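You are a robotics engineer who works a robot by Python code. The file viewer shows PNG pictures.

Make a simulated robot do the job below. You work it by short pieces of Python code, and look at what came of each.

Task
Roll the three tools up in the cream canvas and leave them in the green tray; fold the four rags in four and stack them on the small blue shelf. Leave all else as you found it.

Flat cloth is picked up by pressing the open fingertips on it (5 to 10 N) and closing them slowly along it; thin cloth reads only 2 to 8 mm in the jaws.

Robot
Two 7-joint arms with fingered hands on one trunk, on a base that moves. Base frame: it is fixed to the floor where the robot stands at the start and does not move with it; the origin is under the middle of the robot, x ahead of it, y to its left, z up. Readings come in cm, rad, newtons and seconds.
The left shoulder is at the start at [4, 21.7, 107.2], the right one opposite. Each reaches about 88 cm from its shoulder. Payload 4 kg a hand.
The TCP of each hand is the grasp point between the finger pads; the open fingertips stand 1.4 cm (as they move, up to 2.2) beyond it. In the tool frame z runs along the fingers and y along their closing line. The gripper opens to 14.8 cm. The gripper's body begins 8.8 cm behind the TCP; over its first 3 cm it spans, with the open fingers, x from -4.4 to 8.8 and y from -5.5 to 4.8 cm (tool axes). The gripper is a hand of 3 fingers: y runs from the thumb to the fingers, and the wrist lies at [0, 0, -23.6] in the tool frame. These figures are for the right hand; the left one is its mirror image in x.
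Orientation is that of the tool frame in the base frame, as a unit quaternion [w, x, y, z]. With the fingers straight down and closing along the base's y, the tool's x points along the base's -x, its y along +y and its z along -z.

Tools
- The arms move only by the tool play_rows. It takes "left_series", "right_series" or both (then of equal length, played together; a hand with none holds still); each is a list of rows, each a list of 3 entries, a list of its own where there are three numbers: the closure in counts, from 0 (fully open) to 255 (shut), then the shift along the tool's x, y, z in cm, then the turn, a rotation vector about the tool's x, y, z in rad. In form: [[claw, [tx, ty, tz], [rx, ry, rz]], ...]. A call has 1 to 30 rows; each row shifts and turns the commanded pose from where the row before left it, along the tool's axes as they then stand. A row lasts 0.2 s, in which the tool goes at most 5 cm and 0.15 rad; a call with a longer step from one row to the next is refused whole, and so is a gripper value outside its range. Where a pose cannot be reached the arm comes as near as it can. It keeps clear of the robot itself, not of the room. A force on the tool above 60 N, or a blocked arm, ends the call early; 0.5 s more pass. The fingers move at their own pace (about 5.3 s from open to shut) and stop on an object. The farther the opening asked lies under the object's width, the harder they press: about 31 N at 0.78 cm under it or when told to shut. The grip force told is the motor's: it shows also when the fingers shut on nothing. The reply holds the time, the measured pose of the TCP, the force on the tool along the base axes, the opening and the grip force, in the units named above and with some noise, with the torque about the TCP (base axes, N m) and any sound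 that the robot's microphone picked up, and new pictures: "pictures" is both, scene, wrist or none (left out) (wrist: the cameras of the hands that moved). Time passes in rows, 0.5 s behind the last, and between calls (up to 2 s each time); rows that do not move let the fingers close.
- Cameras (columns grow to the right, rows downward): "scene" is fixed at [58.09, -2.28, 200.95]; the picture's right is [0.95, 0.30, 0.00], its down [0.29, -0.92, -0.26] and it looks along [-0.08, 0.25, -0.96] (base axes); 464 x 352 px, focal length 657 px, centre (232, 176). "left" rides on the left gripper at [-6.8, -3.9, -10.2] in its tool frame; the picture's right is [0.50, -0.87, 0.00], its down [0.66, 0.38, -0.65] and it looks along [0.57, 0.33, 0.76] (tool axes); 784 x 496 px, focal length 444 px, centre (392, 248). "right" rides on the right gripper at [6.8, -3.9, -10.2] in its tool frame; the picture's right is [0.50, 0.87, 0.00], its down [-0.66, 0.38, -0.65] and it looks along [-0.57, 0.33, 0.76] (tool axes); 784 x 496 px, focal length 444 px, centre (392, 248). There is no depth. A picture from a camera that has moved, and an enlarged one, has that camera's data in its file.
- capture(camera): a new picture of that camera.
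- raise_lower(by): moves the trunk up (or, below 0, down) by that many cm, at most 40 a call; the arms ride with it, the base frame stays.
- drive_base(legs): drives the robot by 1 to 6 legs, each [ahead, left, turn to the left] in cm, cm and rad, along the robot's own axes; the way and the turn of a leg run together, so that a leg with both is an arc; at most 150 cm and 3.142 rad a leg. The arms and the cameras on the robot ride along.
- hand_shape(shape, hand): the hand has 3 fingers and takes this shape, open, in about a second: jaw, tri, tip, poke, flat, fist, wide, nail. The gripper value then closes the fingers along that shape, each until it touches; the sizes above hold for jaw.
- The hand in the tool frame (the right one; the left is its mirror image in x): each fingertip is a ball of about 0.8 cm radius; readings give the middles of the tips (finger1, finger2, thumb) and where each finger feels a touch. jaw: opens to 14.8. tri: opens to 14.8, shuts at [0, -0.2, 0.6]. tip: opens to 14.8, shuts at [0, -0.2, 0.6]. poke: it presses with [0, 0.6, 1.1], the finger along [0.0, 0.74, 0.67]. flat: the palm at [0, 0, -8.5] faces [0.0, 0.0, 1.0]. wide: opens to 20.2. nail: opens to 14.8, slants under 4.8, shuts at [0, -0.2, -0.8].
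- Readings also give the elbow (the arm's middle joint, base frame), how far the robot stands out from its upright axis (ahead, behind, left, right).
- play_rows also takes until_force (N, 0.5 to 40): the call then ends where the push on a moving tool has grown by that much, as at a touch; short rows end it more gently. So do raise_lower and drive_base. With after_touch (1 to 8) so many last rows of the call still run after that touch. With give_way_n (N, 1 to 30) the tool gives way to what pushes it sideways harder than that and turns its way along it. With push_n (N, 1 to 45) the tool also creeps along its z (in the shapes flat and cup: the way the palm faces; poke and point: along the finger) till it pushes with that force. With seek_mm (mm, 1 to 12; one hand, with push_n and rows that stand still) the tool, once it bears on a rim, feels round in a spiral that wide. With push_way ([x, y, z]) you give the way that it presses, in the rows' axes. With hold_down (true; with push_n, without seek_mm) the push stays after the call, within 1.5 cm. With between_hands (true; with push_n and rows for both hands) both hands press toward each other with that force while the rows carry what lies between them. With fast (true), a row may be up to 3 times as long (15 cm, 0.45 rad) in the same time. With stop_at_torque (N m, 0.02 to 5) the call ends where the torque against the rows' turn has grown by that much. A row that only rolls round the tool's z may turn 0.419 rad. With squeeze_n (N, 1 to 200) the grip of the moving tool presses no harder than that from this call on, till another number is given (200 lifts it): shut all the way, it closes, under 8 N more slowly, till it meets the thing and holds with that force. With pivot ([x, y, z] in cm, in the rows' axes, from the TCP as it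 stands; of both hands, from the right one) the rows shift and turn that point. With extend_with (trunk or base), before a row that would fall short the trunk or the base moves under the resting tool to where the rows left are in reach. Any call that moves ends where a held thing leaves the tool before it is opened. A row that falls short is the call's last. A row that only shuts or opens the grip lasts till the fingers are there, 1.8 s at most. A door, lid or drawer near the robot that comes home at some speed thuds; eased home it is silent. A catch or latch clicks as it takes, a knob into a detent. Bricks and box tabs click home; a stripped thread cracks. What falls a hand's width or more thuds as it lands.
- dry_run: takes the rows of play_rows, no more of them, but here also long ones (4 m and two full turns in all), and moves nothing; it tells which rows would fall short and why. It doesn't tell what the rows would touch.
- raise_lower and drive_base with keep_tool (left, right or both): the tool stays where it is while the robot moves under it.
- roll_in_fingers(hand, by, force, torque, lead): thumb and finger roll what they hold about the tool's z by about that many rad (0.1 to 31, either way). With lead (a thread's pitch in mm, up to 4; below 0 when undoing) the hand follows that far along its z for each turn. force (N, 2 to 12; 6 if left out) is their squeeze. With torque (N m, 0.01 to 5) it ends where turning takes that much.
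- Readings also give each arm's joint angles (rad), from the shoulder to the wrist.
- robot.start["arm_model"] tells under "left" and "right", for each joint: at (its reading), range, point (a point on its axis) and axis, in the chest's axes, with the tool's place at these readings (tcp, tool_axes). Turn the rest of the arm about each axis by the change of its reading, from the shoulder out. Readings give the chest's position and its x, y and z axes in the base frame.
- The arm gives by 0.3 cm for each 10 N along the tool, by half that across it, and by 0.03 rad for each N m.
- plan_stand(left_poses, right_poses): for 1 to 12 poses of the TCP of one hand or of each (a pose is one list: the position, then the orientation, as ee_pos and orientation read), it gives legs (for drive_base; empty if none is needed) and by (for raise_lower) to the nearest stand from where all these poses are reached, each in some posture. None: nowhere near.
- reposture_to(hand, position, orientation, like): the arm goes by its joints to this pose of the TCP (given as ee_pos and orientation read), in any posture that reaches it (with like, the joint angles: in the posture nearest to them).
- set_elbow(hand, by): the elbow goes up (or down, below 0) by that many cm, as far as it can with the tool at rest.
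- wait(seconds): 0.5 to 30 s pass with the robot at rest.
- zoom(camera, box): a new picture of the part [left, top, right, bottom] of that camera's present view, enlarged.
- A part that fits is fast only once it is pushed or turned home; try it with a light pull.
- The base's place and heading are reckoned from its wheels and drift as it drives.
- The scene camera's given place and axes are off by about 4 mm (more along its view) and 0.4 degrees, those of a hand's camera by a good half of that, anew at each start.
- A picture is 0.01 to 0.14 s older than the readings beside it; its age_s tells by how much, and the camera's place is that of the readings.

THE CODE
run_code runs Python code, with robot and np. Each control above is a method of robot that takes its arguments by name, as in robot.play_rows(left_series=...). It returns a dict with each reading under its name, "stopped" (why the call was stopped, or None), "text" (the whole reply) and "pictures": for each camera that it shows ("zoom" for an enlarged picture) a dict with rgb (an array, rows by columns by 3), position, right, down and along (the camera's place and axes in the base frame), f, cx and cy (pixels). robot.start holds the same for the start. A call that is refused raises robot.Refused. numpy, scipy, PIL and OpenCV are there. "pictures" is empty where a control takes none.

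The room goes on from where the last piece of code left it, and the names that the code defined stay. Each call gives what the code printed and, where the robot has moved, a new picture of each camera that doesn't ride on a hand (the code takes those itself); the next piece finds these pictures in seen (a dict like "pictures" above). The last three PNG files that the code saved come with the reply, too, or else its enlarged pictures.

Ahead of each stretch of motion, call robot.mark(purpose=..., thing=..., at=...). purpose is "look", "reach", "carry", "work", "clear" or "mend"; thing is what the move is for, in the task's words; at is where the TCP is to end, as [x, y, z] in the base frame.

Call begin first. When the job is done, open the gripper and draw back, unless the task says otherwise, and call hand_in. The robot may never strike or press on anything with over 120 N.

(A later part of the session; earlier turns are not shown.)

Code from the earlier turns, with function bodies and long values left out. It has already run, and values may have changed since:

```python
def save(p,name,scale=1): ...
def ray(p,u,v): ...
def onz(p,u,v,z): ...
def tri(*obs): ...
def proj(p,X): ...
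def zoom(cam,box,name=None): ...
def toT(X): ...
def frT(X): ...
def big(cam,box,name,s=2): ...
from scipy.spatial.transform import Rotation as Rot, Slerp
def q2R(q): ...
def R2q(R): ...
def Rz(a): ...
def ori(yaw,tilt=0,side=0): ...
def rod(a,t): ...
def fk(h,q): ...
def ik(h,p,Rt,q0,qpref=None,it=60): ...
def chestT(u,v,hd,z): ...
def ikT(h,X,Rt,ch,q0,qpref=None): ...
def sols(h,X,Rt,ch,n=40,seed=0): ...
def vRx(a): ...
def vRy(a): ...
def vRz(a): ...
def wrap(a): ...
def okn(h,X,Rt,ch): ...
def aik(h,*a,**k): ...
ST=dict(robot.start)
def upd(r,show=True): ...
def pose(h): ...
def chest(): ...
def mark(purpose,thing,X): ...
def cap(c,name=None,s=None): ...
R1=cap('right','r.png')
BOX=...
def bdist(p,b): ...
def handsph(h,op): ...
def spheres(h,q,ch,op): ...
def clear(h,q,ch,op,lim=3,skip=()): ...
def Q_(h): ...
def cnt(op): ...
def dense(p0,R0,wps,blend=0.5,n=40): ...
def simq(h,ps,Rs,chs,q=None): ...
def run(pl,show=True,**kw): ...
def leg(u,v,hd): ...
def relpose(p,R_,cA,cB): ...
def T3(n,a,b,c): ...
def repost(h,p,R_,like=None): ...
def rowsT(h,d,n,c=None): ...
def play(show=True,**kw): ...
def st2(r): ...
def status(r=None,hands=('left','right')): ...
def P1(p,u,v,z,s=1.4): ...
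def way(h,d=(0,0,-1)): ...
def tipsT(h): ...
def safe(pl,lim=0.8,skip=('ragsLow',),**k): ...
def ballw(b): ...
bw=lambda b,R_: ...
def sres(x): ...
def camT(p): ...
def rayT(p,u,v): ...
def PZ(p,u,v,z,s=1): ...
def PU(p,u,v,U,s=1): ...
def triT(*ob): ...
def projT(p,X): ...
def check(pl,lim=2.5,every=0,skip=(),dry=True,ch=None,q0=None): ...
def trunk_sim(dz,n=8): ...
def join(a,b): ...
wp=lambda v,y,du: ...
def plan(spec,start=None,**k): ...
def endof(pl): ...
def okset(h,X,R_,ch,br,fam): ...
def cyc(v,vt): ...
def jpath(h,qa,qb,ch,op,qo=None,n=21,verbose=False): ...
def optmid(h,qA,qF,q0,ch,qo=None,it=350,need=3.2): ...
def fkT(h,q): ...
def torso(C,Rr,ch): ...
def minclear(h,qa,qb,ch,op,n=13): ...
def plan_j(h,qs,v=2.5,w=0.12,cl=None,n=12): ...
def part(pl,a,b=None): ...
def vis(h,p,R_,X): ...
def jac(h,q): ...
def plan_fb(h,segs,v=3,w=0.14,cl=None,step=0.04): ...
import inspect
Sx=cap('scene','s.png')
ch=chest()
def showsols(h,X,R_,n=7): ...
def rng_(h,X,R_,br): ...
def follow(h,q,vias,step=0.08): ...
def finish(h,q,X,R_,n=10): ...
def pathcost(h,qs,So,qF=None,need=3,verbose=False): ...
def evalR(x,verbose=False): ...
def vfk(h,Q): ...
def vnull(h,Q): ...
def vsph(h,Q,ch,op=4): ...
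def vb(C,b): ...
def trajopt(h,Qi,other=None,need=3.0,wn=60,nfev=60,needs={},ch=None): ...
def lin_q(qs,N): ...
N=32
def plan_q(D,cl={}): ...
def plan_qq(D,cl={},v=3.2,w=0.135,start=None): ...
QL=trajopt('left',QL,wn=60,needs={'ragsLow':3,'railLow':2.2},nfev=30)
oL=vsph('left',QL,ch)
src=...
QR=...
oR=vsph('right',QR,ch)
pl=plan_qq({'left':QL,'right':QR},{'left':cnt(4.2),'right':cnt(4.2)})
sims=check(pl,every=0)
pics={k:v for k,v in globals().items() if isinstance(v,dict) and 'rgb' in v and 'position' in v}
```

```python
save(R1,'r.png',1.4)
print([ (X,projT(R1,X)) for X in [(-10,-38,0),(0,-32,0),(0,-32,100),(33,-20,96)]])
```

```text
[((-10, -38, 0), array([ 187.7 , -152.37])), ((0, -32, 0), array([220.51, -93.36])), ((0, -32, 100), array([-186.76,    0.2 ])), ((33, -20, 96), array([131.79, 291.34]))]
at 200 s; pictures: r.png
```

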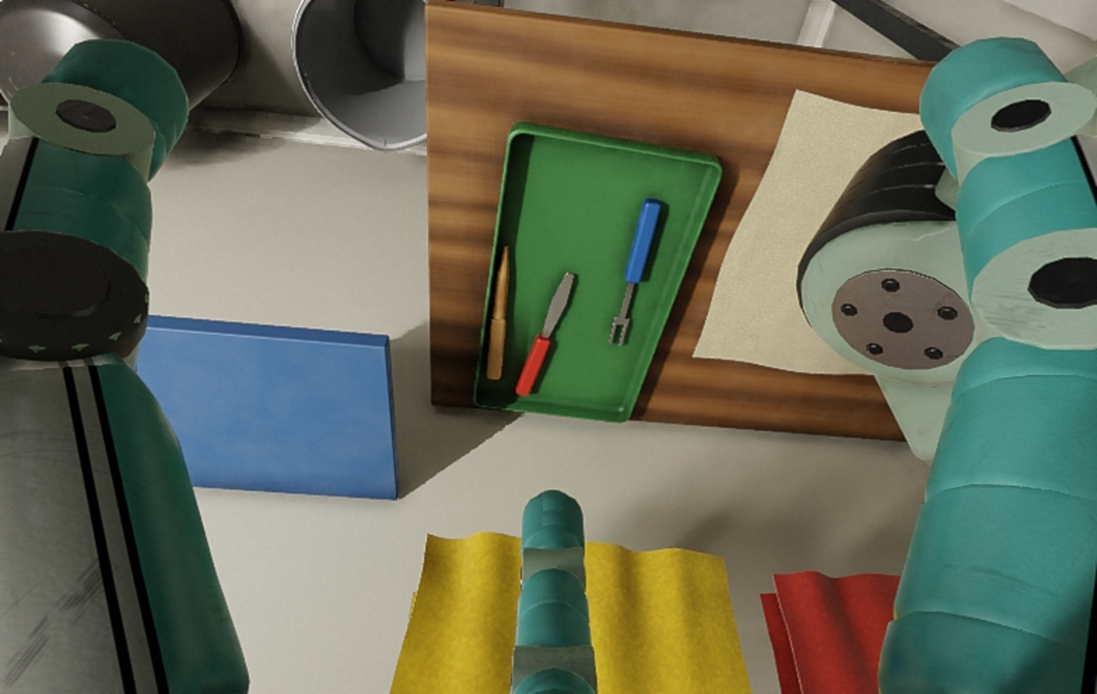

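```python
BOX['right']=([-200,-200,0],[20,-38,300])
QR=trajopt('right',QR,other=oL[:2],wn=80,needs={'ragsLow':3,'railLow':2.2},nfev=60)
oR=vsph('right',QR,ch)
for i in range(0,N+1,2): print(i,QR[i],oR[2][i].round(0),oR[3][i][:,2].round(1),oR[0][i][13].round(0))
pl=plan_qq({'left':QL,'right':QR},{'left':cnt(4.2),'right':cnt(4.2)})
sims=check(pl,every=0,dry=False)
print([float(s[0][5].round(2)) for s in sims['right']])
```

```text
right cost 25.4 null 0.019125 len 46.9 rot 3.7100000000000004 pen [0.  0.  0.  0.  0.  0.  0.  0.  0.  0.1 0.  0.  0. ]
0 [ 1.57  0.46 -1.8   2.09 -2.28  1.67  2.78] [  8.  19. 103.] [ 0.1  0.  -1. ] [ 10.  -8. 133.]
2 [ 1.53  0.68 -1.78  2.16 -2.31  1.42  2.54] [ 10.  17. 103.] [ 0.1  0.2 -1. ] [  8. -15. 131.]
4 [ 1.47  0.89 -1.74  2.14 -2.19  1.12  2.22] [ 13.  15. 104.] [ 0.1  0.4 -0.9] [  4. -22. 130.]
6 [ 1.39  1.02 -1.7   2.04 -1.88  0.85  1.79] [ 15.  13. 104.] [ 0.1  0.6 -0.8] [  1. -26. 129.]
8 [ 1.26  1.08 -1.6   1.93 -1.49  0.68  1.28] [ 16.  13. 104.] [ 0.1  0.7 -0.7] [ -1. -27. 127.]
10 [ 1.03  1.08 -1.45  1.89 -1.24  0.45  0.98] [ 17.  14. 104.] [ 0.2  0.9 -0.5] [ -3. -28. 123.]
12 [ 0.92  1.06 -1.42  1.93 -1.25  0.11  1.01] [ 19.  16. 105.] [ 0.3  0.9 -0.3] [ -3. -28. 121.]
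14 [ 0.89  1.05 -1.45  1.95 -1.23 -0.19  1.  ] [ 21.  16. 107.] [ 0.5  0.9 -0.2] [ -3. -27. 120.]
16 [ 0.82  1.01 -1.44  1.98 -1.14 -0.46  0.88] [ 21.  16. 108.] [ 0.6  0.8 -0. ] [ -4. -26. 118.]
18 [ 0.87  0.95 -1.51  2.06 -0.82 -0.68  0.54] [ 21.  18. 109.] [ 0.7  0.8 -0. ] [ -2. -25. 118.]
20 [ 1.05  0.9  -1.63  2.16 -0.4  -0.87  0.2 ] [ 21.  21. 112.] [ 0.7  0.7 -0.1] [  1. -23. 120.]
22 [ 1.24  0.81 -1.71  2.24  0.   -1.1  -0.04] [ 21.  23. 114.] [ 0.7  0.7 -0.2] [  4. -20. 124.]
24 [ 1.43  0.7  -1.75  2.28  0.39 -1.33 -0.19] [ 21.  25. 117.] [ 0.7  0.6 -0.3] [  7. -16. 128.]
26 [ 1.62  0.57 -1.76  2.26  0.77 -1.53 -0.28] [ 21.  27. 120.] [ 0.8  0.5 -0.4] [  9. -11. 134.]
28 [ 1.79  0.41 -1.79  2.13  1.1  -1.65 -0.38] [ 23.  29. 123.] [ 0.8  0.4 -0.5] [ 10.  -6. 140.]
30 [ 1.92  0.25 -1.82  1.93  1.38 -1.74 -0.52] [ 24.  31. 125.] [ 0.8  0.2 -0.6] [  9.  -0. 145.]
32 [ 2.    0.09 -1.85  1.69  1.61 -1.84 -0.7 ] [ 26.  33. 128.] [ 0.8  0.  -0.6] [  7.   6. 148.]
left 31 rows; end q [ 0.98  0.01  0.07  1.87  1.14 -2.45  0.82] elb [ -3.78  48.32 115.53] maxerr 0.02 close: {'railLow': ('tip', 2.1, 23)}
right 31 rows; end q [ 1.98  0.09 -1.83  1.69  1.61 -1.86 -0.7 ] elb [  7.27   5.43 147.22] maxerr 0.01 close: {'railLow': ('tip', 2.5, 28)}
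arm-arm (5.8, 'cam', 'fing', 28)
[1.67, 1.63, 1.53, 1.41, 1.28, 1.14, 0.99, 0.86, 0.75, 0.66, 0.55, 0.38, 0.2, 0.04, -0.12, -0.26, -0.42, -0.56, -0.66, -0.76, -0.88, -1.01, -1.15, -1.28, -1.42, -1.53, -1.61, -1.67, -1.73, -1.78, -1.83, -1.86]
at 200 s; pictures: none, as the robot has not moved
```

```python
mark('reach','red rag',(30.5,42.5,124.3))
r=run(part(pl,0,11))
print('sim',sims['left'][11][0],sims['right'][11][0])
La=cap('left','l.png');Ra=cap('right','r.png')
```

```text
* stops so far 1
L p [ 18.92  40.26 133.76] z [ 0.58 -0.56  0.6 ] y [ 0.77  0.61 -0.19] open 4.19 grip 0.1 F [-2.88 -2.69  7.6 ] elb [-16.  46. 102.] q [ 0.5  -0.    0.12  1.86  2.   -1.    1.04]
R p [ 17.55  14.64 103.83] z [ 0.21  0.86 -0.46] y [-0.84  0.4   0.36] open 4.09 grip 0.1 F [ 1.67 -1.69  2.9 ] elb [ -3. -28. 123.] q [ 1.    1.08 -1.43  1.92 -1.28  0.38  1.03]
t 203.5 base [-34.28  18.65] 0.212 chest z 133.11
sim [ 0.5  -0.02  0.14  1.84  2.02 -1.02  1.03] [ 1.01  1.07 -1.45  1.89 -1.22  0.38  0.97]
at 204 s; pictures: scene, l.png, r.png
```

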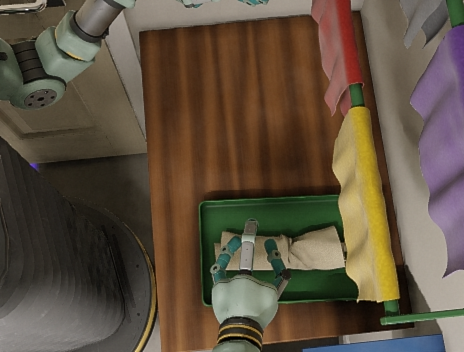

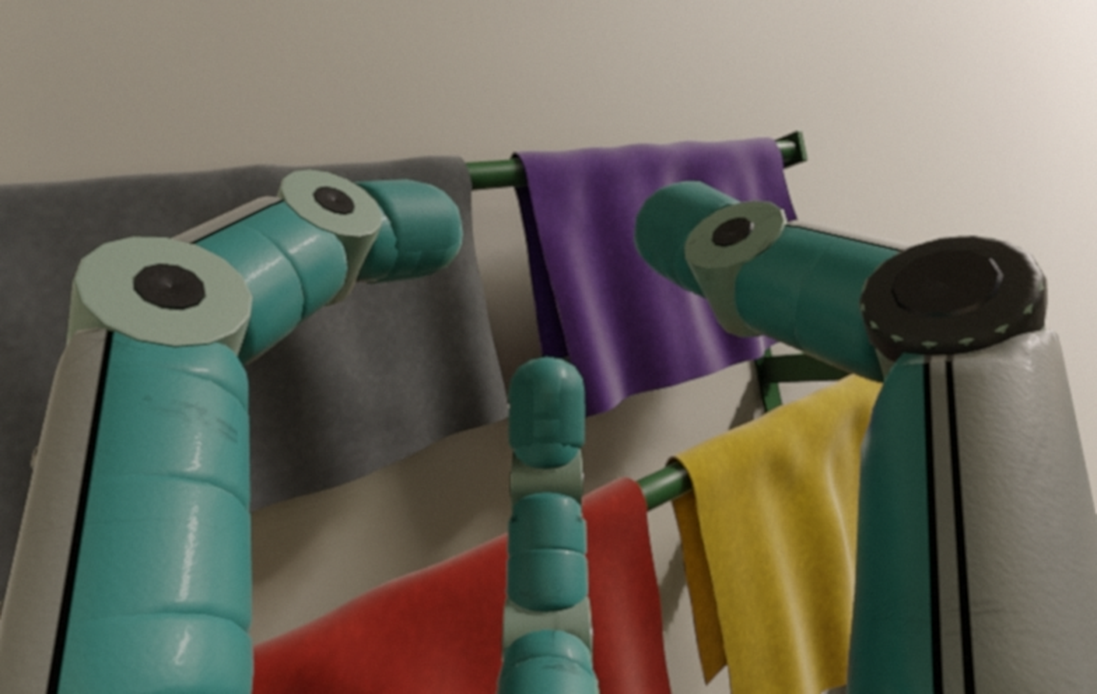

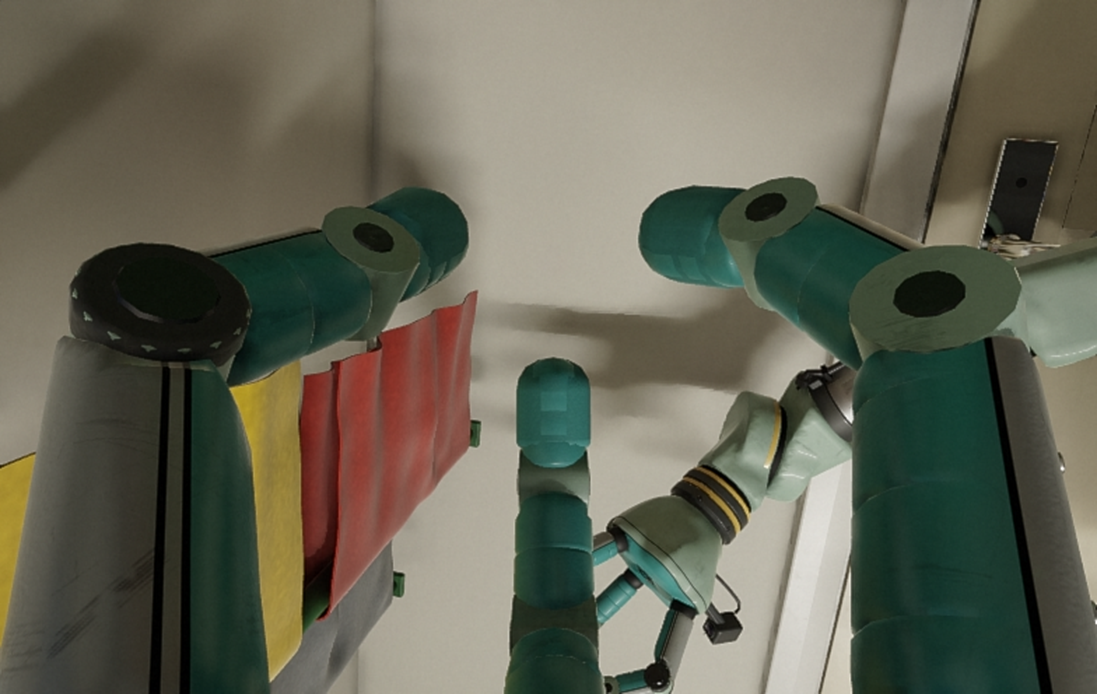

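```python
Za=zoom('left',[300,80,540,380],'a.png');Zs=zoom('scene',[320,0,464,130],'b.png');Zr=zoom('right',[190,190,370,470],'c.png')
print(Za['rgb'].shape,Zs['rgb'].shape,Zr['rgb'].shape)
```

```text
(496, 784, 3) (352, 464, 3) (496, 784, 3)
at 204 s; pictures: a.png, b.png, c.png
```

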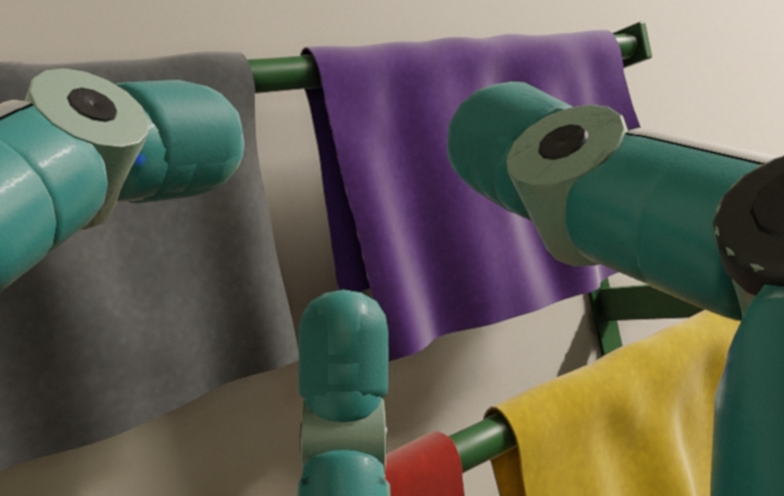

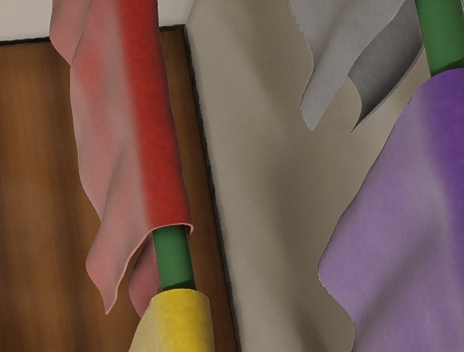

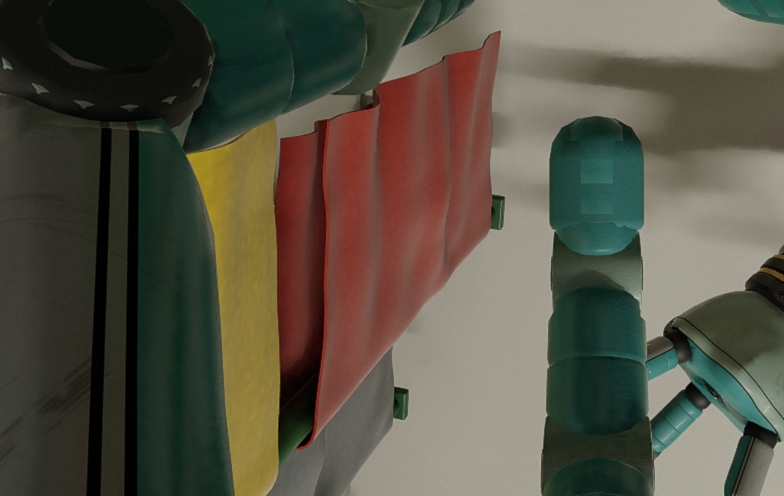

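```python
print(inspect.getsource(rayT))
def lineUZ(*obs):
    A=[];b=[]
    for p,x,y,s in obs:
        o,d=rayT(p,x,y,s);n=np.array([d[2],-d[0]]);n/=np.linalg.norm(n);A.append(n);b.append(n@o[[0,2]])
    A=np.array(A);b=np.array(b);X=np.linalg.lstsq(A,b,rcond=None)[0];return X,(A@X-b).round(2)
print('low',lineUZ((Za,484,441,1),(Zs,174,258,1),(Zr,295,425,1)),lineUZ((Za,484,441,1),(Zr,295,425,1)))
print('low end',lineUZ((Za,484,441,1),(Zr,494,213,1)))
print('up',lineUZ((Za,283,73,1),(Zs,443,35,1)),lineUZ((Za,283,73,1),(Zr,398,403,1)),lineUZ((Za,628,44,1),(Zr,398,403,1)))
print(triT((Za,505,420,1),(Zs,182,292,1)),triT((Za,316,62,1),(Zs,449,70,1)))
```

```text
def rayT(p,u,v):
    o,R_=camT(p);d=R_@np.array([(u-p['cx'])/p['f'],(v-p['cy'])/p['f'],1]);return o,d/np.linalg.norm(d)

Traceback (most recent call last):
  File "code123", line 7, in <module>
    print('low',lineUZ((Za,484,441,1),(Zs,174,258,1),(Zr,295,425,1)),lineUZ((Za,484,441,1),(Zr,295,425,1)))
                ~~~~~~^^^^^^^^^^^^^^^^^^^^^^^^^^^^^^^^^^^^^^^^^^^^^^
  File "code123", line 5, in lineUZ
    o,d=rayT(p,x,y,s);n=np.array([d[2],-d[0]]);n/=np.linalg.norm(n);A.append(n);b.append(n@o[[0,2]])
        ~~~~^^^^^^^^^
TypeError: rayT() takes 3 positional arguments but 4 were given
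at 204 s; pictures: none, as the robot has not moved
```

```python
def lineUZ(*obs):
    A=[];b=[]
    for p,x,y,s in obs:
        o,d=rayT(p,x/s,y/s);n=np.array([d[2],-d[0]]);n/=np.linalg.norm(n);A.append(n);b.append(n@o[[0,2]])
    A=np.array(A);b=np.array(b);X=np.linalg.lstsq(A,b,rcond=None)[0];return X,(A@X-b).round(2)
print('low',lineUZ((Za,484,441,1),(Zs,174,258,1),(Zr,295,425,1)),lineUZ((Za,484,441,1),(Zr,295,425,1)))
print('low end',lineUZ((Za,484,441,1),(Zr,494,213,1)))
print('up',lineUZ((Za,283,73,1),(Zs,443,35,1)),lineUZ((Za,283,73,1),(Zr,398,403,1)),lineUZ((Za,628,44,1),(Zr,398,403,1)))
print(triT((Za,505,420,1),(Zs,182,292,1)),triT((Za,316,62,1),(Zs,449,70,1)))
```

```text
low (array([ 31.38, 124.  ]), array([ 0.08, -0.1 , -0.08])) (array([ 31.5 , 124.03]), array([0., 0.]))
low end (array([ 31.18, 124.16]), array([ 0., -0.]))
up (array([ 38.1 , 141.95]), array([0., 0.])) (array([ 38.15, 141.96]), array([0., 0.])) (array([ 38.18, 142.02]), array([0., 0.]))
(array([ 31.29,  26.23, 124.53]), [0.04, 0.04]) (array([ 37.85,  27.09, 142.31]), [0.06, 0.06])
at 204 s; pictures: none, as the robot has not moved
```

```python
print('red R',PU(Za,461,452,30.7),PZ(Zs,172,226,124.9),'red L',PU(Zr,490,230,30.4),PZ(Zr,489,230,124.3))
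print('grey R',PU(Za,251,72,37.4),'purple R',PU(Za,619,47,37.4),'rail end',PU(Za,640,42,38.1),'grey L',PZ(Zr,393,415,142.3))
print('red hem',PZ(Zr,499,32,110.3),triT((Zr,325,122,1),(Zs,109,315,1)))
print('grey hem R front',triT((Za,297,361,1),(Zs,313,131,1)))
RAIL={'low':np.array([31.3,124.05]),'up':np.array([38.1,142.0])}
BOX['railLow']=([30,0,121],[32.5,60,125.2]);BOX['ragsLow']=([28,0,109],[34,60,121])
def grasp(h,rail,v,tilt,back=0,yaw=None):
    R_=ori((0 if h=='left' else 180) if yaw is None else yaw,tilt);c=np.array([RAIL[rail][0],v,RAIL[rail][1]]);return c-back*R_[:,2],R_
def qsol(h,X,R_,q3):
    Q,E=aik(h,X,R_,ch);g=(Q[:,5]<0)&(Q[:,1]<1.5)&(Q[:,0]<2.6);Q=Q[g];i=np.abs(Q[:,2]-q3).argmin();return Q[i]
XL,RLl=grasp('left','low',51,55,5);XR,RRr=grasp('right','low',32,55,5)
qFL=qsol('left',XL,RLl,0.15);qFR=qsol('right',XR,RRr,-1.85);print(XL,qFL,XR,qFR)
def resamp(Q,q0,qF,i0,N):
    Q=lin_q(Q[i0:],N);w=np.linspace(0,1,N+1)[:,None];return Q+(1-w)*(q0-Q[0])+w*(qF-Q[-1])
QL2=trajopt('left',resamp(QL,Q_('left'),qFL,10,22),wn=80,needs={'ragsLow':3,'railLow':2.2});oL=vsph('left',QL2,ch)
QR2=trajopt('right',resamp(QR,Q_('right'),qFR,10,22),other=oL[:2],wn=80,needs={'ragsLow':3,'railLow':2.2})
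pl=plan_qq({'left':QL2,'right':QR2})
sims=check(pl,every=0,dry=True)
print([float(s[0][5].round(2)) for s in sims['right']])
```

```text
red R [ 30.7   29.48 124.37] [ 31.21  29.32 124.9 ] red L [ 30.4   53.34 124.09] [ 30.61  53.79 124.3 ]
grey R [ 37.4   30.92 141.92] purple R [ 37.4    3.7  141.66] rail end [ 38.1    0.2  142.07] grey L [ 38.05  55.32 142.3 ]
red hem [ 31.87  57.15 110.3 ] (array([ 30.69,  30.41, 110.56]), [0.14, 0.14])
grey hem R front (array([ 37.37,  31.88, 128.66]), [0.25, 0.25])
[ 27.2   51.   126.92] [ 0.99 -0.12  0.15  1.82  0.94 -2.37  0.63] [ 27.2   32.   126.92] [ 1.97  0.12 -1.85  1.67  1.56 -1.81 -0.74]
left cost 9.9 null 0.0115 len 18.55 rot 2.548 pen [0. 0. 0. 0. 0. 0. 0. 0. 0. 0. 0. 0.]
right cost 16.0 null 0.011125 len 32.9 rot 2.366 pen [0.  0.  0.  0.  0.  0.  0.  0.  0.  0.1 0.  0.  0. ]
left 21 rows; end q [ 0.98 -0.09  0.12  1.82  0.97 -2.37  0.67] elb [ -3.15  44.71 115.57] maxerr 0.02 close: {'railLow': ('tip', 2.0, 14)}
right 21 rows; end q [ 1.95  0.12 -1.83  1.67  1.56 -1.84 -0.74] elb [  7.93   4.21 146.07] maxerr 0.01 close: {'railLow': ('tip', 2.2, 21)}
dry: ['every row is in reach']
arm-arm (5.1, 'cam', 'fing', 18)
[0.39, 0.31, 0.15, -0.01, -0.16, -0.3, -0.45, -0.57, -0.67, -0.76, -0.87, -0.99, -1.12, -1.26, -1.39, -1.5, -1.59, -1.65, -1.71, -1.76, -1.81, -1.84]
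at 204 s; pictures: scene
```

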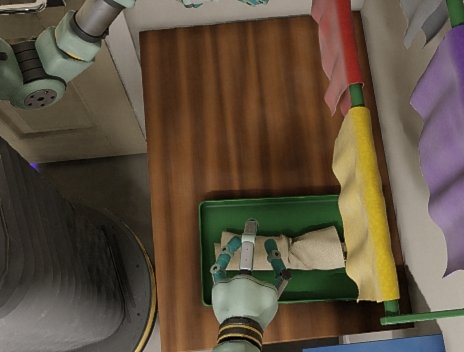

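```python
def grasp(h,rail,v,tilt,back=0,op=5.5,a=0.0):
    R_=ori(0 if h=='left' else 180,tilt);c=np.array([RAIL[rail][0],v,RAIL[rail][1]]);Rr=(op+1.6)/2
    return c-(0.58+a+back)*R_[:,2]+Rr/4*R_[:,1],R_
XL,RLl=grasp('left','low',50.7,52,3.8);XR,RRr=grasp('right','low',32.2,52,3.8)
qFL=qsol('left',XL,RLl,0.2);qFR=qsol('right',XR,RRr,-1.85);print(XL,qFL,XR,qFR)
QL2=trajopt('left',resamp(QL2,Q_('left'),qFL,0,22),wn=80,needs={'ragsLow':2.8,'railLow':2.0});oL=vsph('left',QL2,ch)
QR2=trajopt('right',resamp(QR2,Q_('right'),qFR,0,22),other=oL[:2],wn=80,needs={'ragsLow':2.8,'railLow':2.0})
pl=plan_qq({'left':QL2,'right':QR2})
for h in pl:
    for i,rw in enumerate(pl[h]['rows']):
        if i>=12: rw[0]=cnt(5.5);pl[h]['cs'][i+1]=cnt(5.5)
sims=check(pl,every=0,dry=True)
print([float(s[0][5].round(2)) for s in sims['right']])
if sims['right'][-1][0][5]<-1.5 and max(s[1] for s in sims['right'])<0.3:
    mark('reach','red rag',(XL+XR)/2)
    r=run(part(pl,0,8))
    if not r['stopped'] and Q_('right')[5]<-0.4 and safe(part(pl,8),dry=False):
        r=run(part(pl,8));La2=cap('left','l.png');Ra2=cap('right','r.png')
```

```text
[ 28.39  50.7  127.45] [ 1.05 -0.18  0.2   1.73  0.87 -2.4   0.59] [ 27.3   32.2  126.05] [ 1.96  0.12 -1.85  1.64  1.59 -1.78 -0.79]
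left cost 10.5 null 0.011125 len 19.599999999999998 rot 2.6180000000000003 pen [0.  0.  0.  0.  0.  0.  0.  0.  0.1 0.  0.  0. ]
right cost 16.0 null 0.01125 len 32.550000000000004 rot 2.3520000000000003 pen [0.  0.  0.  0.  0.1 0.  0.  0.  0.  0.1 0.  0.  0. ]
left 22 rows; end q [ 1.05 -0.15  0.17  1.73  0.9  -2.4   0.63] elb [ -1.87  42.99 117.78] maxerr 0.02 close: {'railLow': ('tip', 1.3, 14)}
right 22 rows; end q [ 1.95  0.12 -1.84  1.64  1.59 -1.79 -0.79] elb [  7.91   4.39 146.04] maxerr 0.01 close: {'ragsLow': ('tip', 2.2, 16), 'railLow': ('tip', 2.1, 19)}
dry: ['every row is in reach']
arm-arm (4.8, 'cam', 'body', 21)
[0.39, 0.31, 0.17, 0.02, -0.13, -0.26, -0.4, -0.53, -0.62, -0.71, -0.81, -0.92, -1.04, -1.16, -1.29, -1.4, -1.51, -1.58, -1.63, -1.68, -1.72, -1.76, -1.79]
  * stops so far 1
L p [ 24.86  41.71 130.59] z [ 0.84 -0.44  0.33] y [0.27 0.85 0.45] open 4.19 grip 0.0 F [-3.6  -1.84  8.1 ] elb [-14.  44. 104.] q [ 0.55 -0.06  0.13  1.92  1.38 -1.06  0.64]
R p [ 21.02  17.71 108.76] z [0.65 0.76 0.01] y [-0.76  0.65 -0.05] open 4.09 grip 0.1 F [ 3.49 -2.02  3.3 ] elb [ -4. -25. 117.] q [ 0.75  0.96 -1.37  2.03 -0.94 -0.58  0.6 ]
t 205.7 base [-34.29  18.66] 0.212 chest z 133.14
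left 14 rows; end q [ 1.05 -0.16  0.18  1.73  0.89 -2.4   0.62] elb [ -1.85  42.78 117.83] maxerr 0.01 close: {'railLow': ('tip', 1.3, 6)}
right 14 rows; end q [ 1.92  0.13 -1.79  1.64  1.58 -1.84 -0.79] elb [  8.31   4.21 145.05] maxerr 0.01 close: {'ragsLow': ('tip', 2.2, 8), 'railLow': ('tip', 2.1, 11)}
arm-arm (4.8, 'cam', 'body', 13)
SAFE
  * stops so far 1
L p [ 28.5   50.6  127.58] z [ 0.79 -0.   -0.61] y [ 0.61 -0.01  0.79] open 5.52 grip 0.0 F [ 0.05 -0.13  4.3 ] elb [ -2.  44. 118.] q [ 1.04 -0.14  0.15  1.76  0.96 -2.44  0.68]
R p [ 27.41  31.95 126.48] z [ 0.79  0.01 -0.61] y [-0.61  0.   -0.79] open 5.49 grip 0.1 F [ 2.   -1.94  2.  ] elb [  8.   4. 146.] q [ 1.94  0.14 -1.8   1.67  1.59 -1.84 -0.77]
t 209.9 base [-34.29  18.66] 0.212 chest z 133.12
at 210 s; pictures: scene, l.png, r.png
```

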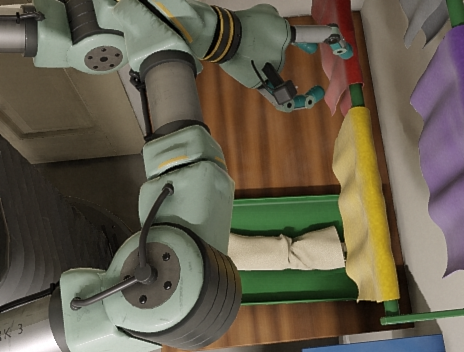

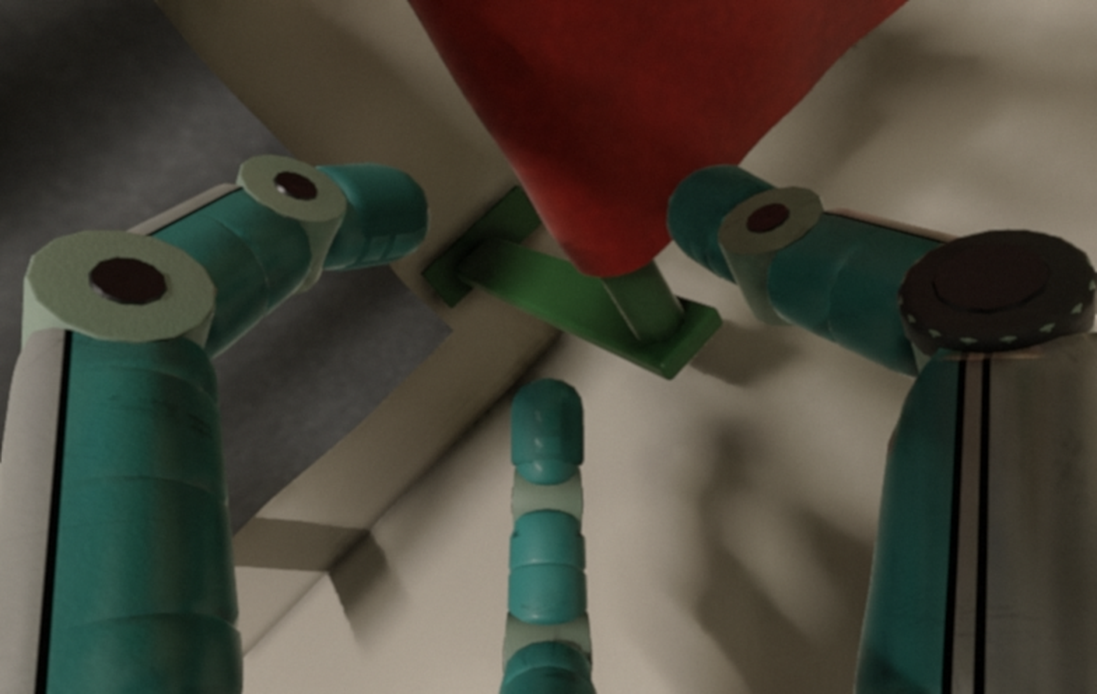

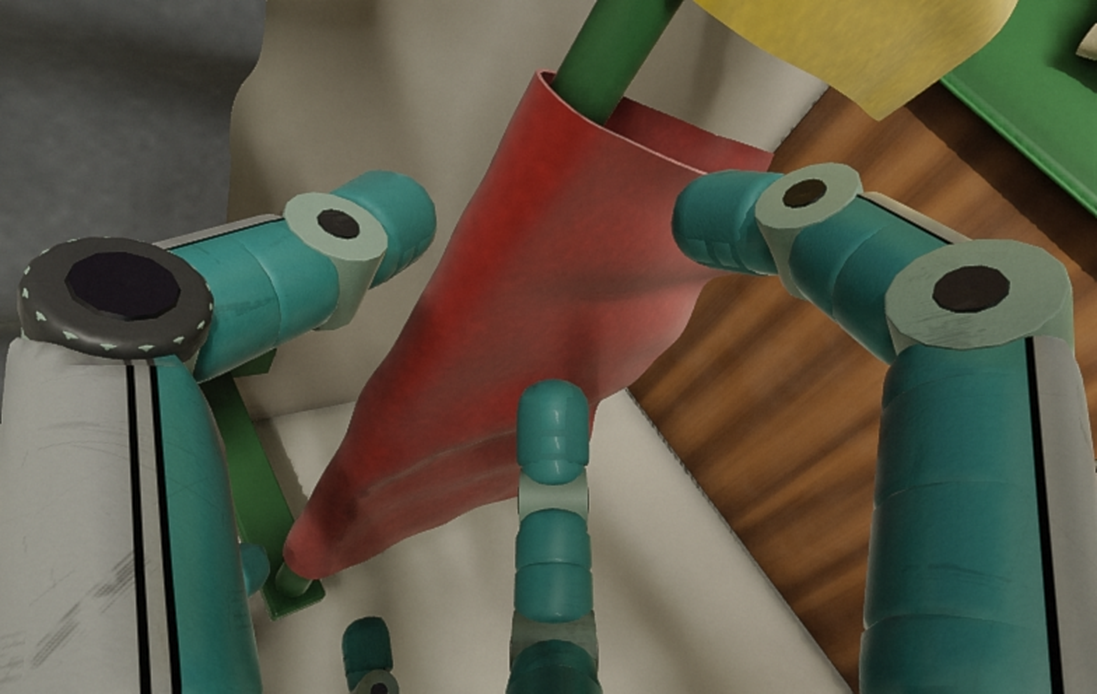

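```python
print(lineUZ((La2,642,292,1.4),(Za,484,441,1),(Zr,295,425,1)),lineUZ((Ra2,612,50,1.4),(Za,484,441,1),(Zr,295,425,1)))
print(lineUZ((La2,642,292,1.4),(Ra2,612,50,1.4)))
for v in (26,29.4,53.5,57): print(v,projT(La2,(31.3,v,124.05))*1.4,projT(Ra2,(31.3,v,124.05))*1.4)
print('L end',PZ(La2,607,277,124.7,1.4),'R end',PZ(Ra2,560,97,124.7,1.4))
print(tipsT('left'),tipsT('right'))
print(triT((La2,670,378,1.4),(Ra2,275,616,1.4)))
```

```text
(array([ 31.49, 124.02]), array([-0.01,  0.01, -0.  ])) (array([ 31.54, 124.06]), array([ 0.04, -0.04,  0.02]))
(array([ 31.72, 123.89]), array([-0., -0.]))
26 [-3158.19 -6086.04] [673.45 -31.07]
29.4 [-1045.9  -2542.51] [585.42 112.84]
53.5 [631.68 271.76] [306.37 568.96]
57 [680.24 353.22] [286.85 600.87]
L end [ 31.45  53.13 124.7 ] R end [ 31.65  29.35 124.7 ]
[[ 29.99  47.43 128.57]
 [ 30.05  53.73 128.65]
 [ 26.77  50.61 124.39]] [[ 26.88  28.98 124.63]
 [ 26.73  35.1  124.73]
 [ 30.03  31.95 128.82]]
(array([ 30.81,  56.89, 124.92]), [0.08, 0.08])
at 210 s; pictures: none, as the robot has not moved
```

```python
RAIL['low']=np.array([31.5,124.0])
gl=grasp('left','low',50.3,52,0,op=4,a=0.2);gr=grasp('right','low',32.3,52,0,op=4,a=0.2)
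mark('reach','red rag',(gl[0]+gr[0])/2)
pl=plan({'left':[gl],'right':[gr]},v=1.0)
r=run(pl,until_force=10)
if not r['stopped']:
    r=play(left_series=[[255,[0,0,0],[0,0,0]]]*2,right_series=[[255,[0,0,0],[0,0,0]]]*2,squeeze_n=8)
    print(r['text'])
    Lb=cap('left','l.png');Rb=cap('right','r.png')
```

```text
* stops so far 1
L p [ 31.33  50.3  125.01] z [ 0.79  0.   -0.62] y [0.62 0.   0.79] open 5.52 grip 0.1 F [-0.35 -0.07  4.2 ] elb [ -3.  45. 117.] q [ 1.02 -0.09  0.06  1.65  0.86 -2.21  0.62]
R p [ 30.53  32.29 123.94] z [ 0.79 -0.   -0.62] y [-0.62  0.01 -0.79] open 5.49 grip 0.0 F [ 1.55 -1.2   2.6 ] elb [  9.   5. 143.] q [ 1.86  0.13 -1.8   1.56  1.5  -1.77 -0.85]
t 212.7 base [-34.29  18.66] 0.212 chest z 133.12
  * left_mean force [-0.69, -1.08, 6.51]
  * right_mean force [0.41, -1.34, 3.9]
  * right_touch [None, None, [0.06, -1.43, 1.02]]
  * stops so far 1
L p [ 30.87  50.12 125.53] z [ 0.79  0.   -0.61] y [ 0.61 -0.    0.79] open 1.08 grip 5.6 F [-5.71 -1.16 12.  ] elb [ -3.  45. 117.] q [ 1.02 -0.09  0.06  1.64  0.86 -2.21  0.62]
R p [ 29.92  32.38 124.33] z [ 0.79  0.   -0.61] y [-0.61  0.   -0.79] open 1.21 grip 4.8 F [-5.98 -1.04  7.  ] elb [  9.   5. 143.] q [ 1.86  0.12 -1.8   1.56  1.5  -1.77 -0.86]
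t 216.2 base [-34.3   18.65] 0.212 chest z 133.13
time: 216.2
left_ee_pos: [54.7, 53.0, 125.53]
left_orientation: [0.242, 0.495, 0.749, 0.368]
left_ft_force: [-4.8, -3.3, 12.0]
left_mean force: [-0.69, -1.08, 6.51]
left_moment: [-0.23, 0.55, -0.01]
left_opening: 1.08
left_finger_force: 5.6
left_shape: jaw
left_fingertips: [[-0.57, 0.59, 0.62], [0.48, 0.6, 0.53], [-0.07, -1.67, 0.5]]
left_joint angles: [1.025, -0.086, 0.059, 1.644, 0.857, -2.211, 0.62]
left_elbow: [25.9, 35.4, 116.9]
right_ee_pos: [60.76, 36.3, 124.33]
right_orientation: [-0.368, 0.748, -0.496, 0.243]
right_ft_force: [-5.1, -3.3, 7.0]
right_mean force: [0.41, -1.34, 3.9]
right_moment: [-0.01, 0.59, 0.27]
right_opening: 1.21
right_finger_force: 4.8
right_shape: jaw
right_fingertips: [[1.05, 0.57, 0.71], [-0.58, 0.36, 0.7], [0.09, -1.82, 0.49]]
right_touch: [-, -, [0.06, -1.43, 1.02]]
right_joint angles: [1.862, 0.122, -1.803, 1.559, 1.499, -1.775, -0.86]
right_elbow: [52.1, 2.6, 143.0]
left joints allow a turn about the tool's z of: [4.189, -1.396]
right joints allow a turn about the tool's z of: [3.84, -2.094]
trunk travel left (down, up): [-50.2, 0.3]
robot x, y, heading: [7.01, -1.43, 0.613]
stands out: [72.0, 28.0, 28.0, 29.0]
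chest position: [6.69, -0.92, 133.13]
chest axes: [[0.8173, 0.5762, -0.0004], [-0.5762, 0.8173, -0.0006], [-0.0001, 0.0007, 1.0]]
stops so far: 1
at 217 s; pictures: scene, l.png, r.png
```

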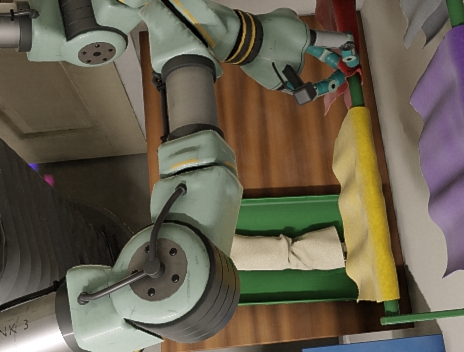

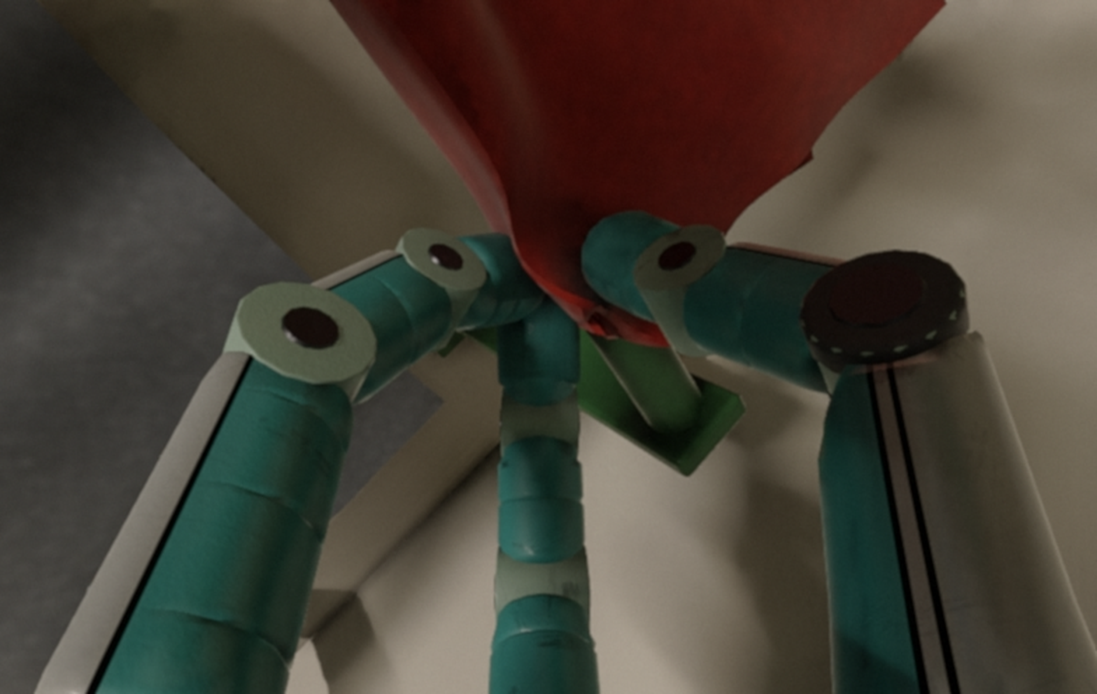

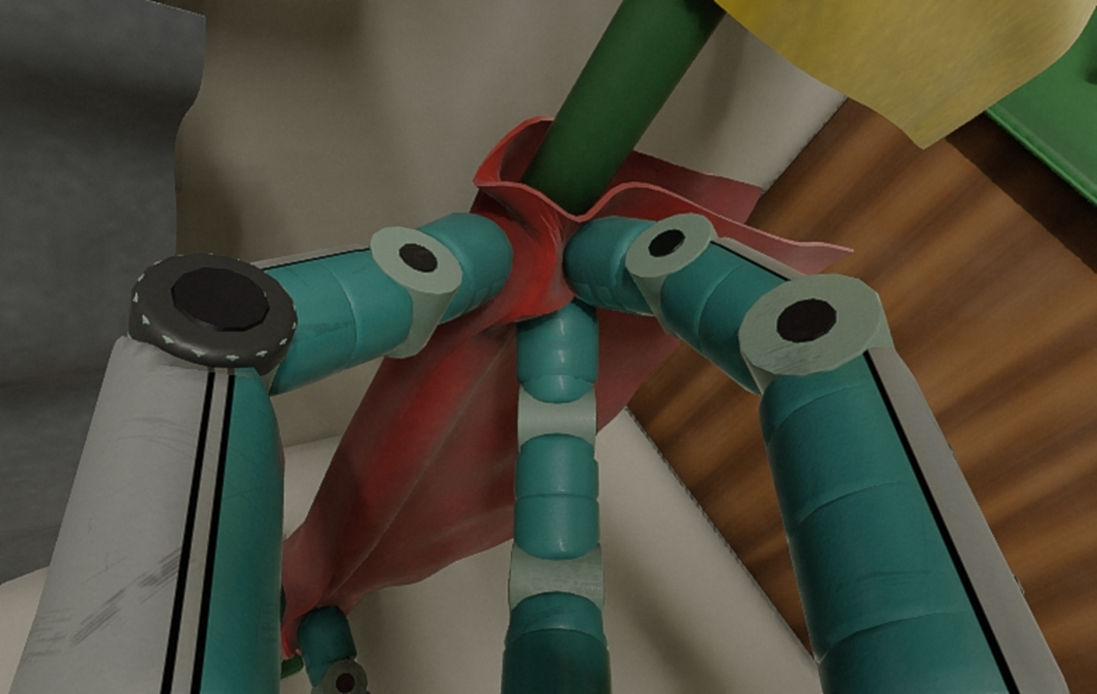

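```python
mark('work','red rag',(29.2,41.3,125.8))
rows=[[255,[0,0,-0.16],[0,0,0]]]*6+[[255,[0,0,-0.3],[0,0,0]]]*3
r=play(left_series=rows,right_series=rows,squeeze_n=20)
print(ST['left_fingertips'],ST['right_fingertips'])
Lb=cap('left','l.png');Rb=cap('right','r.png')
```

```text
* stops so far 1
L p [ 29.94  50.17 126.2 ] z [ 0.79  0.   -0.62] y [0.62 0.   0.79] open 0.9 grip 19.2 F [ 1.23 -1.72  5.3 ] elb [ -2.  44. 117.] q [ 1.03 -0.12  0.1   1.71  0.9  -2.33  0.65]
R p [ 29.08  32.25 125.07] z [ 0.79 -0.   -0.61] y [-0.61  0.   -0.79] open 0.9 grip 20.0 F [ 2.92 -0.04  1.6 ] elb [  8.   5. 144.] q [ 1.9   0.12 -1.8   1.61  1.55 -1.81 -0.81]
t 219.4 base [-34.28  18.65] 0.212 chest z 133.12
[[-0.62, 0.32, 0.57], [0.43, 0.34, 0.58], [-0.05, -1.31, 0.45]] [[1.01, 0.07, 0.69], [-0.61, 0.11, 0.56], [0.03, -1.38, 0.39]]
at 220 s; pictures: scene, l.png, r.png
```

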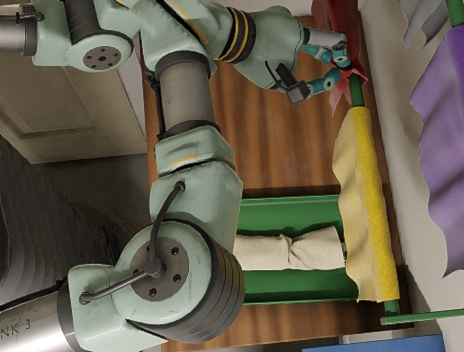

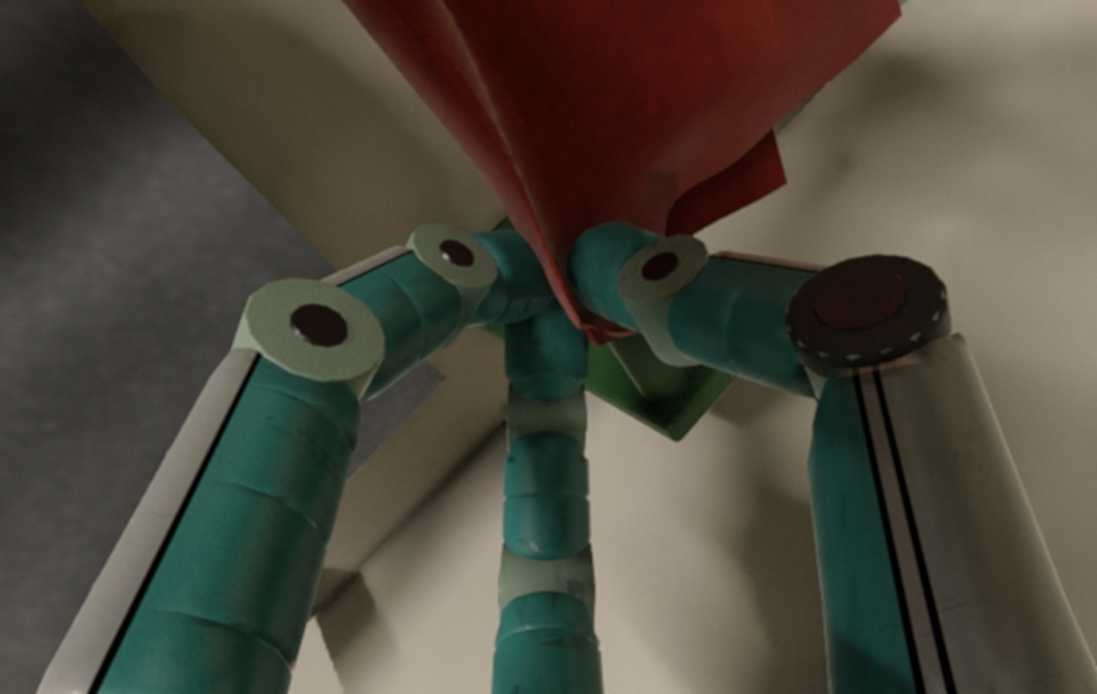

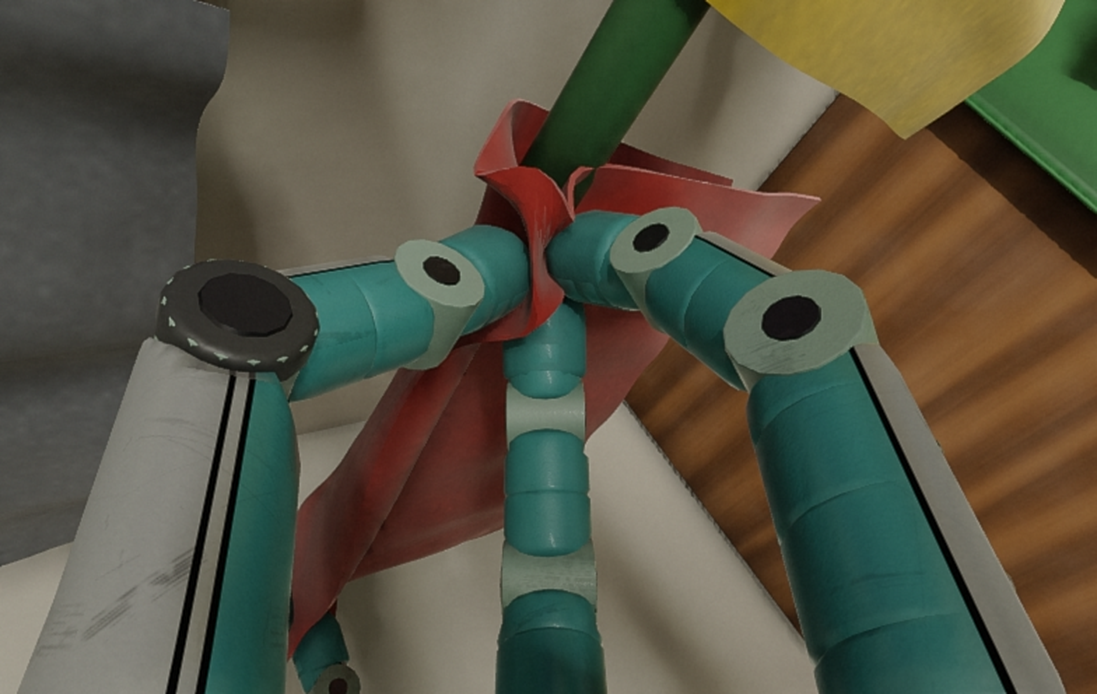

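```python
def two(u,z,tilt,vc,d=17.7,cl=None):
    o={}
    for h,s in(('left',1),('right',-1)):
        R_=ori(0 if h=='left' else 180,tilt);o[h]=(np.array([u,vc+s*d/2,z])-0.58*R_[:,2]+0.5*R_[:,1],R_,cl)
    return o
def spec2(lst): return {h:[w[h] for w in lst] for h in('left','right')}
A=plan(spec2([two(24,127,60,41.2),two(17,126,66,41),two(18.5,112,56,40.7),two(25.5,101,46,40.5)]),v=3.2,w=0.1)
sims=check(A,every=3,dry=False)
B=plan(spec2([two(19,92.5,43,40.5),two(13,86.3,40,40.5),two(8,83.9,38,40.5)]),v=2.0,start=endof(A))
s2=check(B,every=3,dry=False,q0={h:sims[h][-1][0] for h in sims})
for h in sims:
    print(h,[round(torso(*spheres(h,s[0],ch,1)[:2],ch)[:14].min(),1) for s in (sims[h]+s2[h])[::3]])
```

```text
0 [ 1.03 -0.1   0.09  1.68  0.89 -2.3   0.64] [ -2.21  44.58 116.99] 0.02 {'railLow': ('tip', -0.7)}
   3 [ 0.9  -0.18  0.2   2.09  1.03 -2.51  0.68] [ -4.31  41.63 113.02] 0.0 {}
   6 [ 0.69 -0.2   0.24  2.32  1.09 -2.51  0.63] [ -8.92  39.97 107.38] 0.0 {}
   9 [ 0.52 -0.13  0.15  2.19  0.89 -2.19  0.48] [-13.86  41.25 103.2 ] 0.0 {}
   12 [ 0.49 -0.08  0.07  1.91  0.72 -1.9   0.37] [-14.89  42.63 102.54] 0.0 {}
left 14 rows; end q [ 0.52 -0.06  0.04  1.74  0.65 -1.77  0.34] elb [-14.23  43.36 103.02] maxerr 0.02 close: {'railLow': ('tip', -0.7, 0)}
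   0 [ 1.88  0.12 -1.8   1.59  1.53 -1.8  -0.83] [  8.81   4.74 143.8 ] 0.01 {'railLow': ('tip', -0.7)}
   3 [ 2.01  0.05 -1.9   1.88  1.61 -2.   -0.41] [  6.89   6.71 147.84] 0.0 {}
   6 [ 2.02 -0.07 -2.04  2.03  1.66 -2.09 -0.06] [  5.64  10.99 147.62] 0.0 {}
   9 [ 1.81 -0.04 -2.08  1.95  1.5  -2.01 -0.14] [  8.31  10.21 140.38] 0.0 {}
   12 [ 1.62  0.04 -2.07  1.74  1.29 -1.79 -0.42] [  9.78   7.74 133.41] 0.0 {}
right 14 rows; end q [ 1.54  0.06 -2.06  1.6   1.21 -1.64 -0.59] elb [  9.84   7.11 130.61] maxerr 0.01 close: {'railLow': ('tip', -0.7, 0)}
arm-arm (4.1, 'cam', 'body', 2)
   0 [ 0.52 -0.06  0.04  1.74  0.65 -1.77  0.34] [-14.23  43.36 103.02] 0.0 {}
   3 [ 0.41 -0.05  0.03  1.78  0.64 -1.72  0.31] [-17.55  43.24 100.99] 0.0 {}
   6 [ 0.29 -0.02  0.03  1.82  0.63 -1.65  0.28] [-21.69  43.19  99.09] 0.0 {}
   9 [ 0.17 -0.    0.03  1.85  0.62 -1.57  0.24] [-25.92  43.13  97.74] 0.0 {}
   12 [ 0.05  0.02  0.03  1.9   0.62 -1.52  0.22] [-30.43  42.99  96.89] 0.0 {}
left 14 rows; end q [-0.02  0.03  0.04  1.93  0.63 -1.51  0.21] elb [-32.83  42.88  96.66] maxerr 0.01 close: {}
   0 [ 1.54  0.06 -2.06  1.6   1.21 -1.64 -0.59] [  9.84   7.11 130.61] 0.0 {}
   3 [ 1.47  0.03 -2.09  1.62  1.18 -1.67 -0.5 ] [  9.38   7.88 128.12] 0.0 {}
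   6 [ 1.39 -0.   -2.13  1.63  1.15 -1.7  -0.41] [  8.5    8.85 124.92] 0.0 {}
   9 [ 1.3  -0.04 -2.17  1.62  1.12 -1.73 -0.33] [  7.25   9.84 121.73] 0.0 {}
   12 [ 1.21 -0.07 -2.2   1.63  1.12 -1.78 -0.24] [  5.73  10.87 118.86] 0.0 {}
right 14 rows; end q [ 1.18 -0.1  -2.22  1.65  1.12 -1.82 -0.19] elb [  4.9   11.45 117.61] maxerr 0.01 close: {}
arm-arm (4.1, 'cam', 'body', 0)
left [np.float64(14.6), np.float64(10.2), np.float64(4.7), np.float64(1.7), np.float64(2.0), np.float64(3.0), np.float64(1.0), np.float64(-0.7), np.float64(-1.4), np.float64(-0.9)]
right [np.float64(33.7), np.float64(27.6), np.float64(19.4), np.float64(16.9), np.float64(19.1), np.float64(21.2), np.float64(17.9), np.float64(14.3), np.float64(10.9), np.float64(7.1)]
at 220 s; pictures: none, as the robot has not moved
```

```python
mark('carry','red rag',(25.5,40.5,101))
A=plan(spec2([two(24,127,60,41.2),two(17,126,66,41),two(18.5,112,56,40.7),two(25.5,101,46,40.5)]),v=2.6,w=0.1)
r=run(A)
Lb=cap('left','l.png');Rb=cap('right','r.png');Sb=cap('scene','s.png')
```

```text
* stops so far 1
L p [ 25.42  49.36 101.74] z [ 0.72  0.   -0.69] y [0.69 0.   0.72] open 0.87 grip 20.1 F [ 0.95 -0.84  5.  ] elb [-15.  46. 103.] q [ 0.51  0.02 -0.06  1.76  0.69 -1.76  0.44]
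R p [ 24.73  31.66 101.1 ] z [ 0.72 -0.   -0.7 ] y [-0.7   0.   -0.72] open 0.9 grip 19.8 F [ 1.95 -1.04  1.8 ] elb [ 10.   7. 132.] q [ 1.56  0.05 -2.08  1.62  1.23 -1.64 -0.56]
t 224.8 base [-34.28  18.65] 0.212 chest z 133.13
at 225 s; pictures: scene, l.png, r.png, s.png
```

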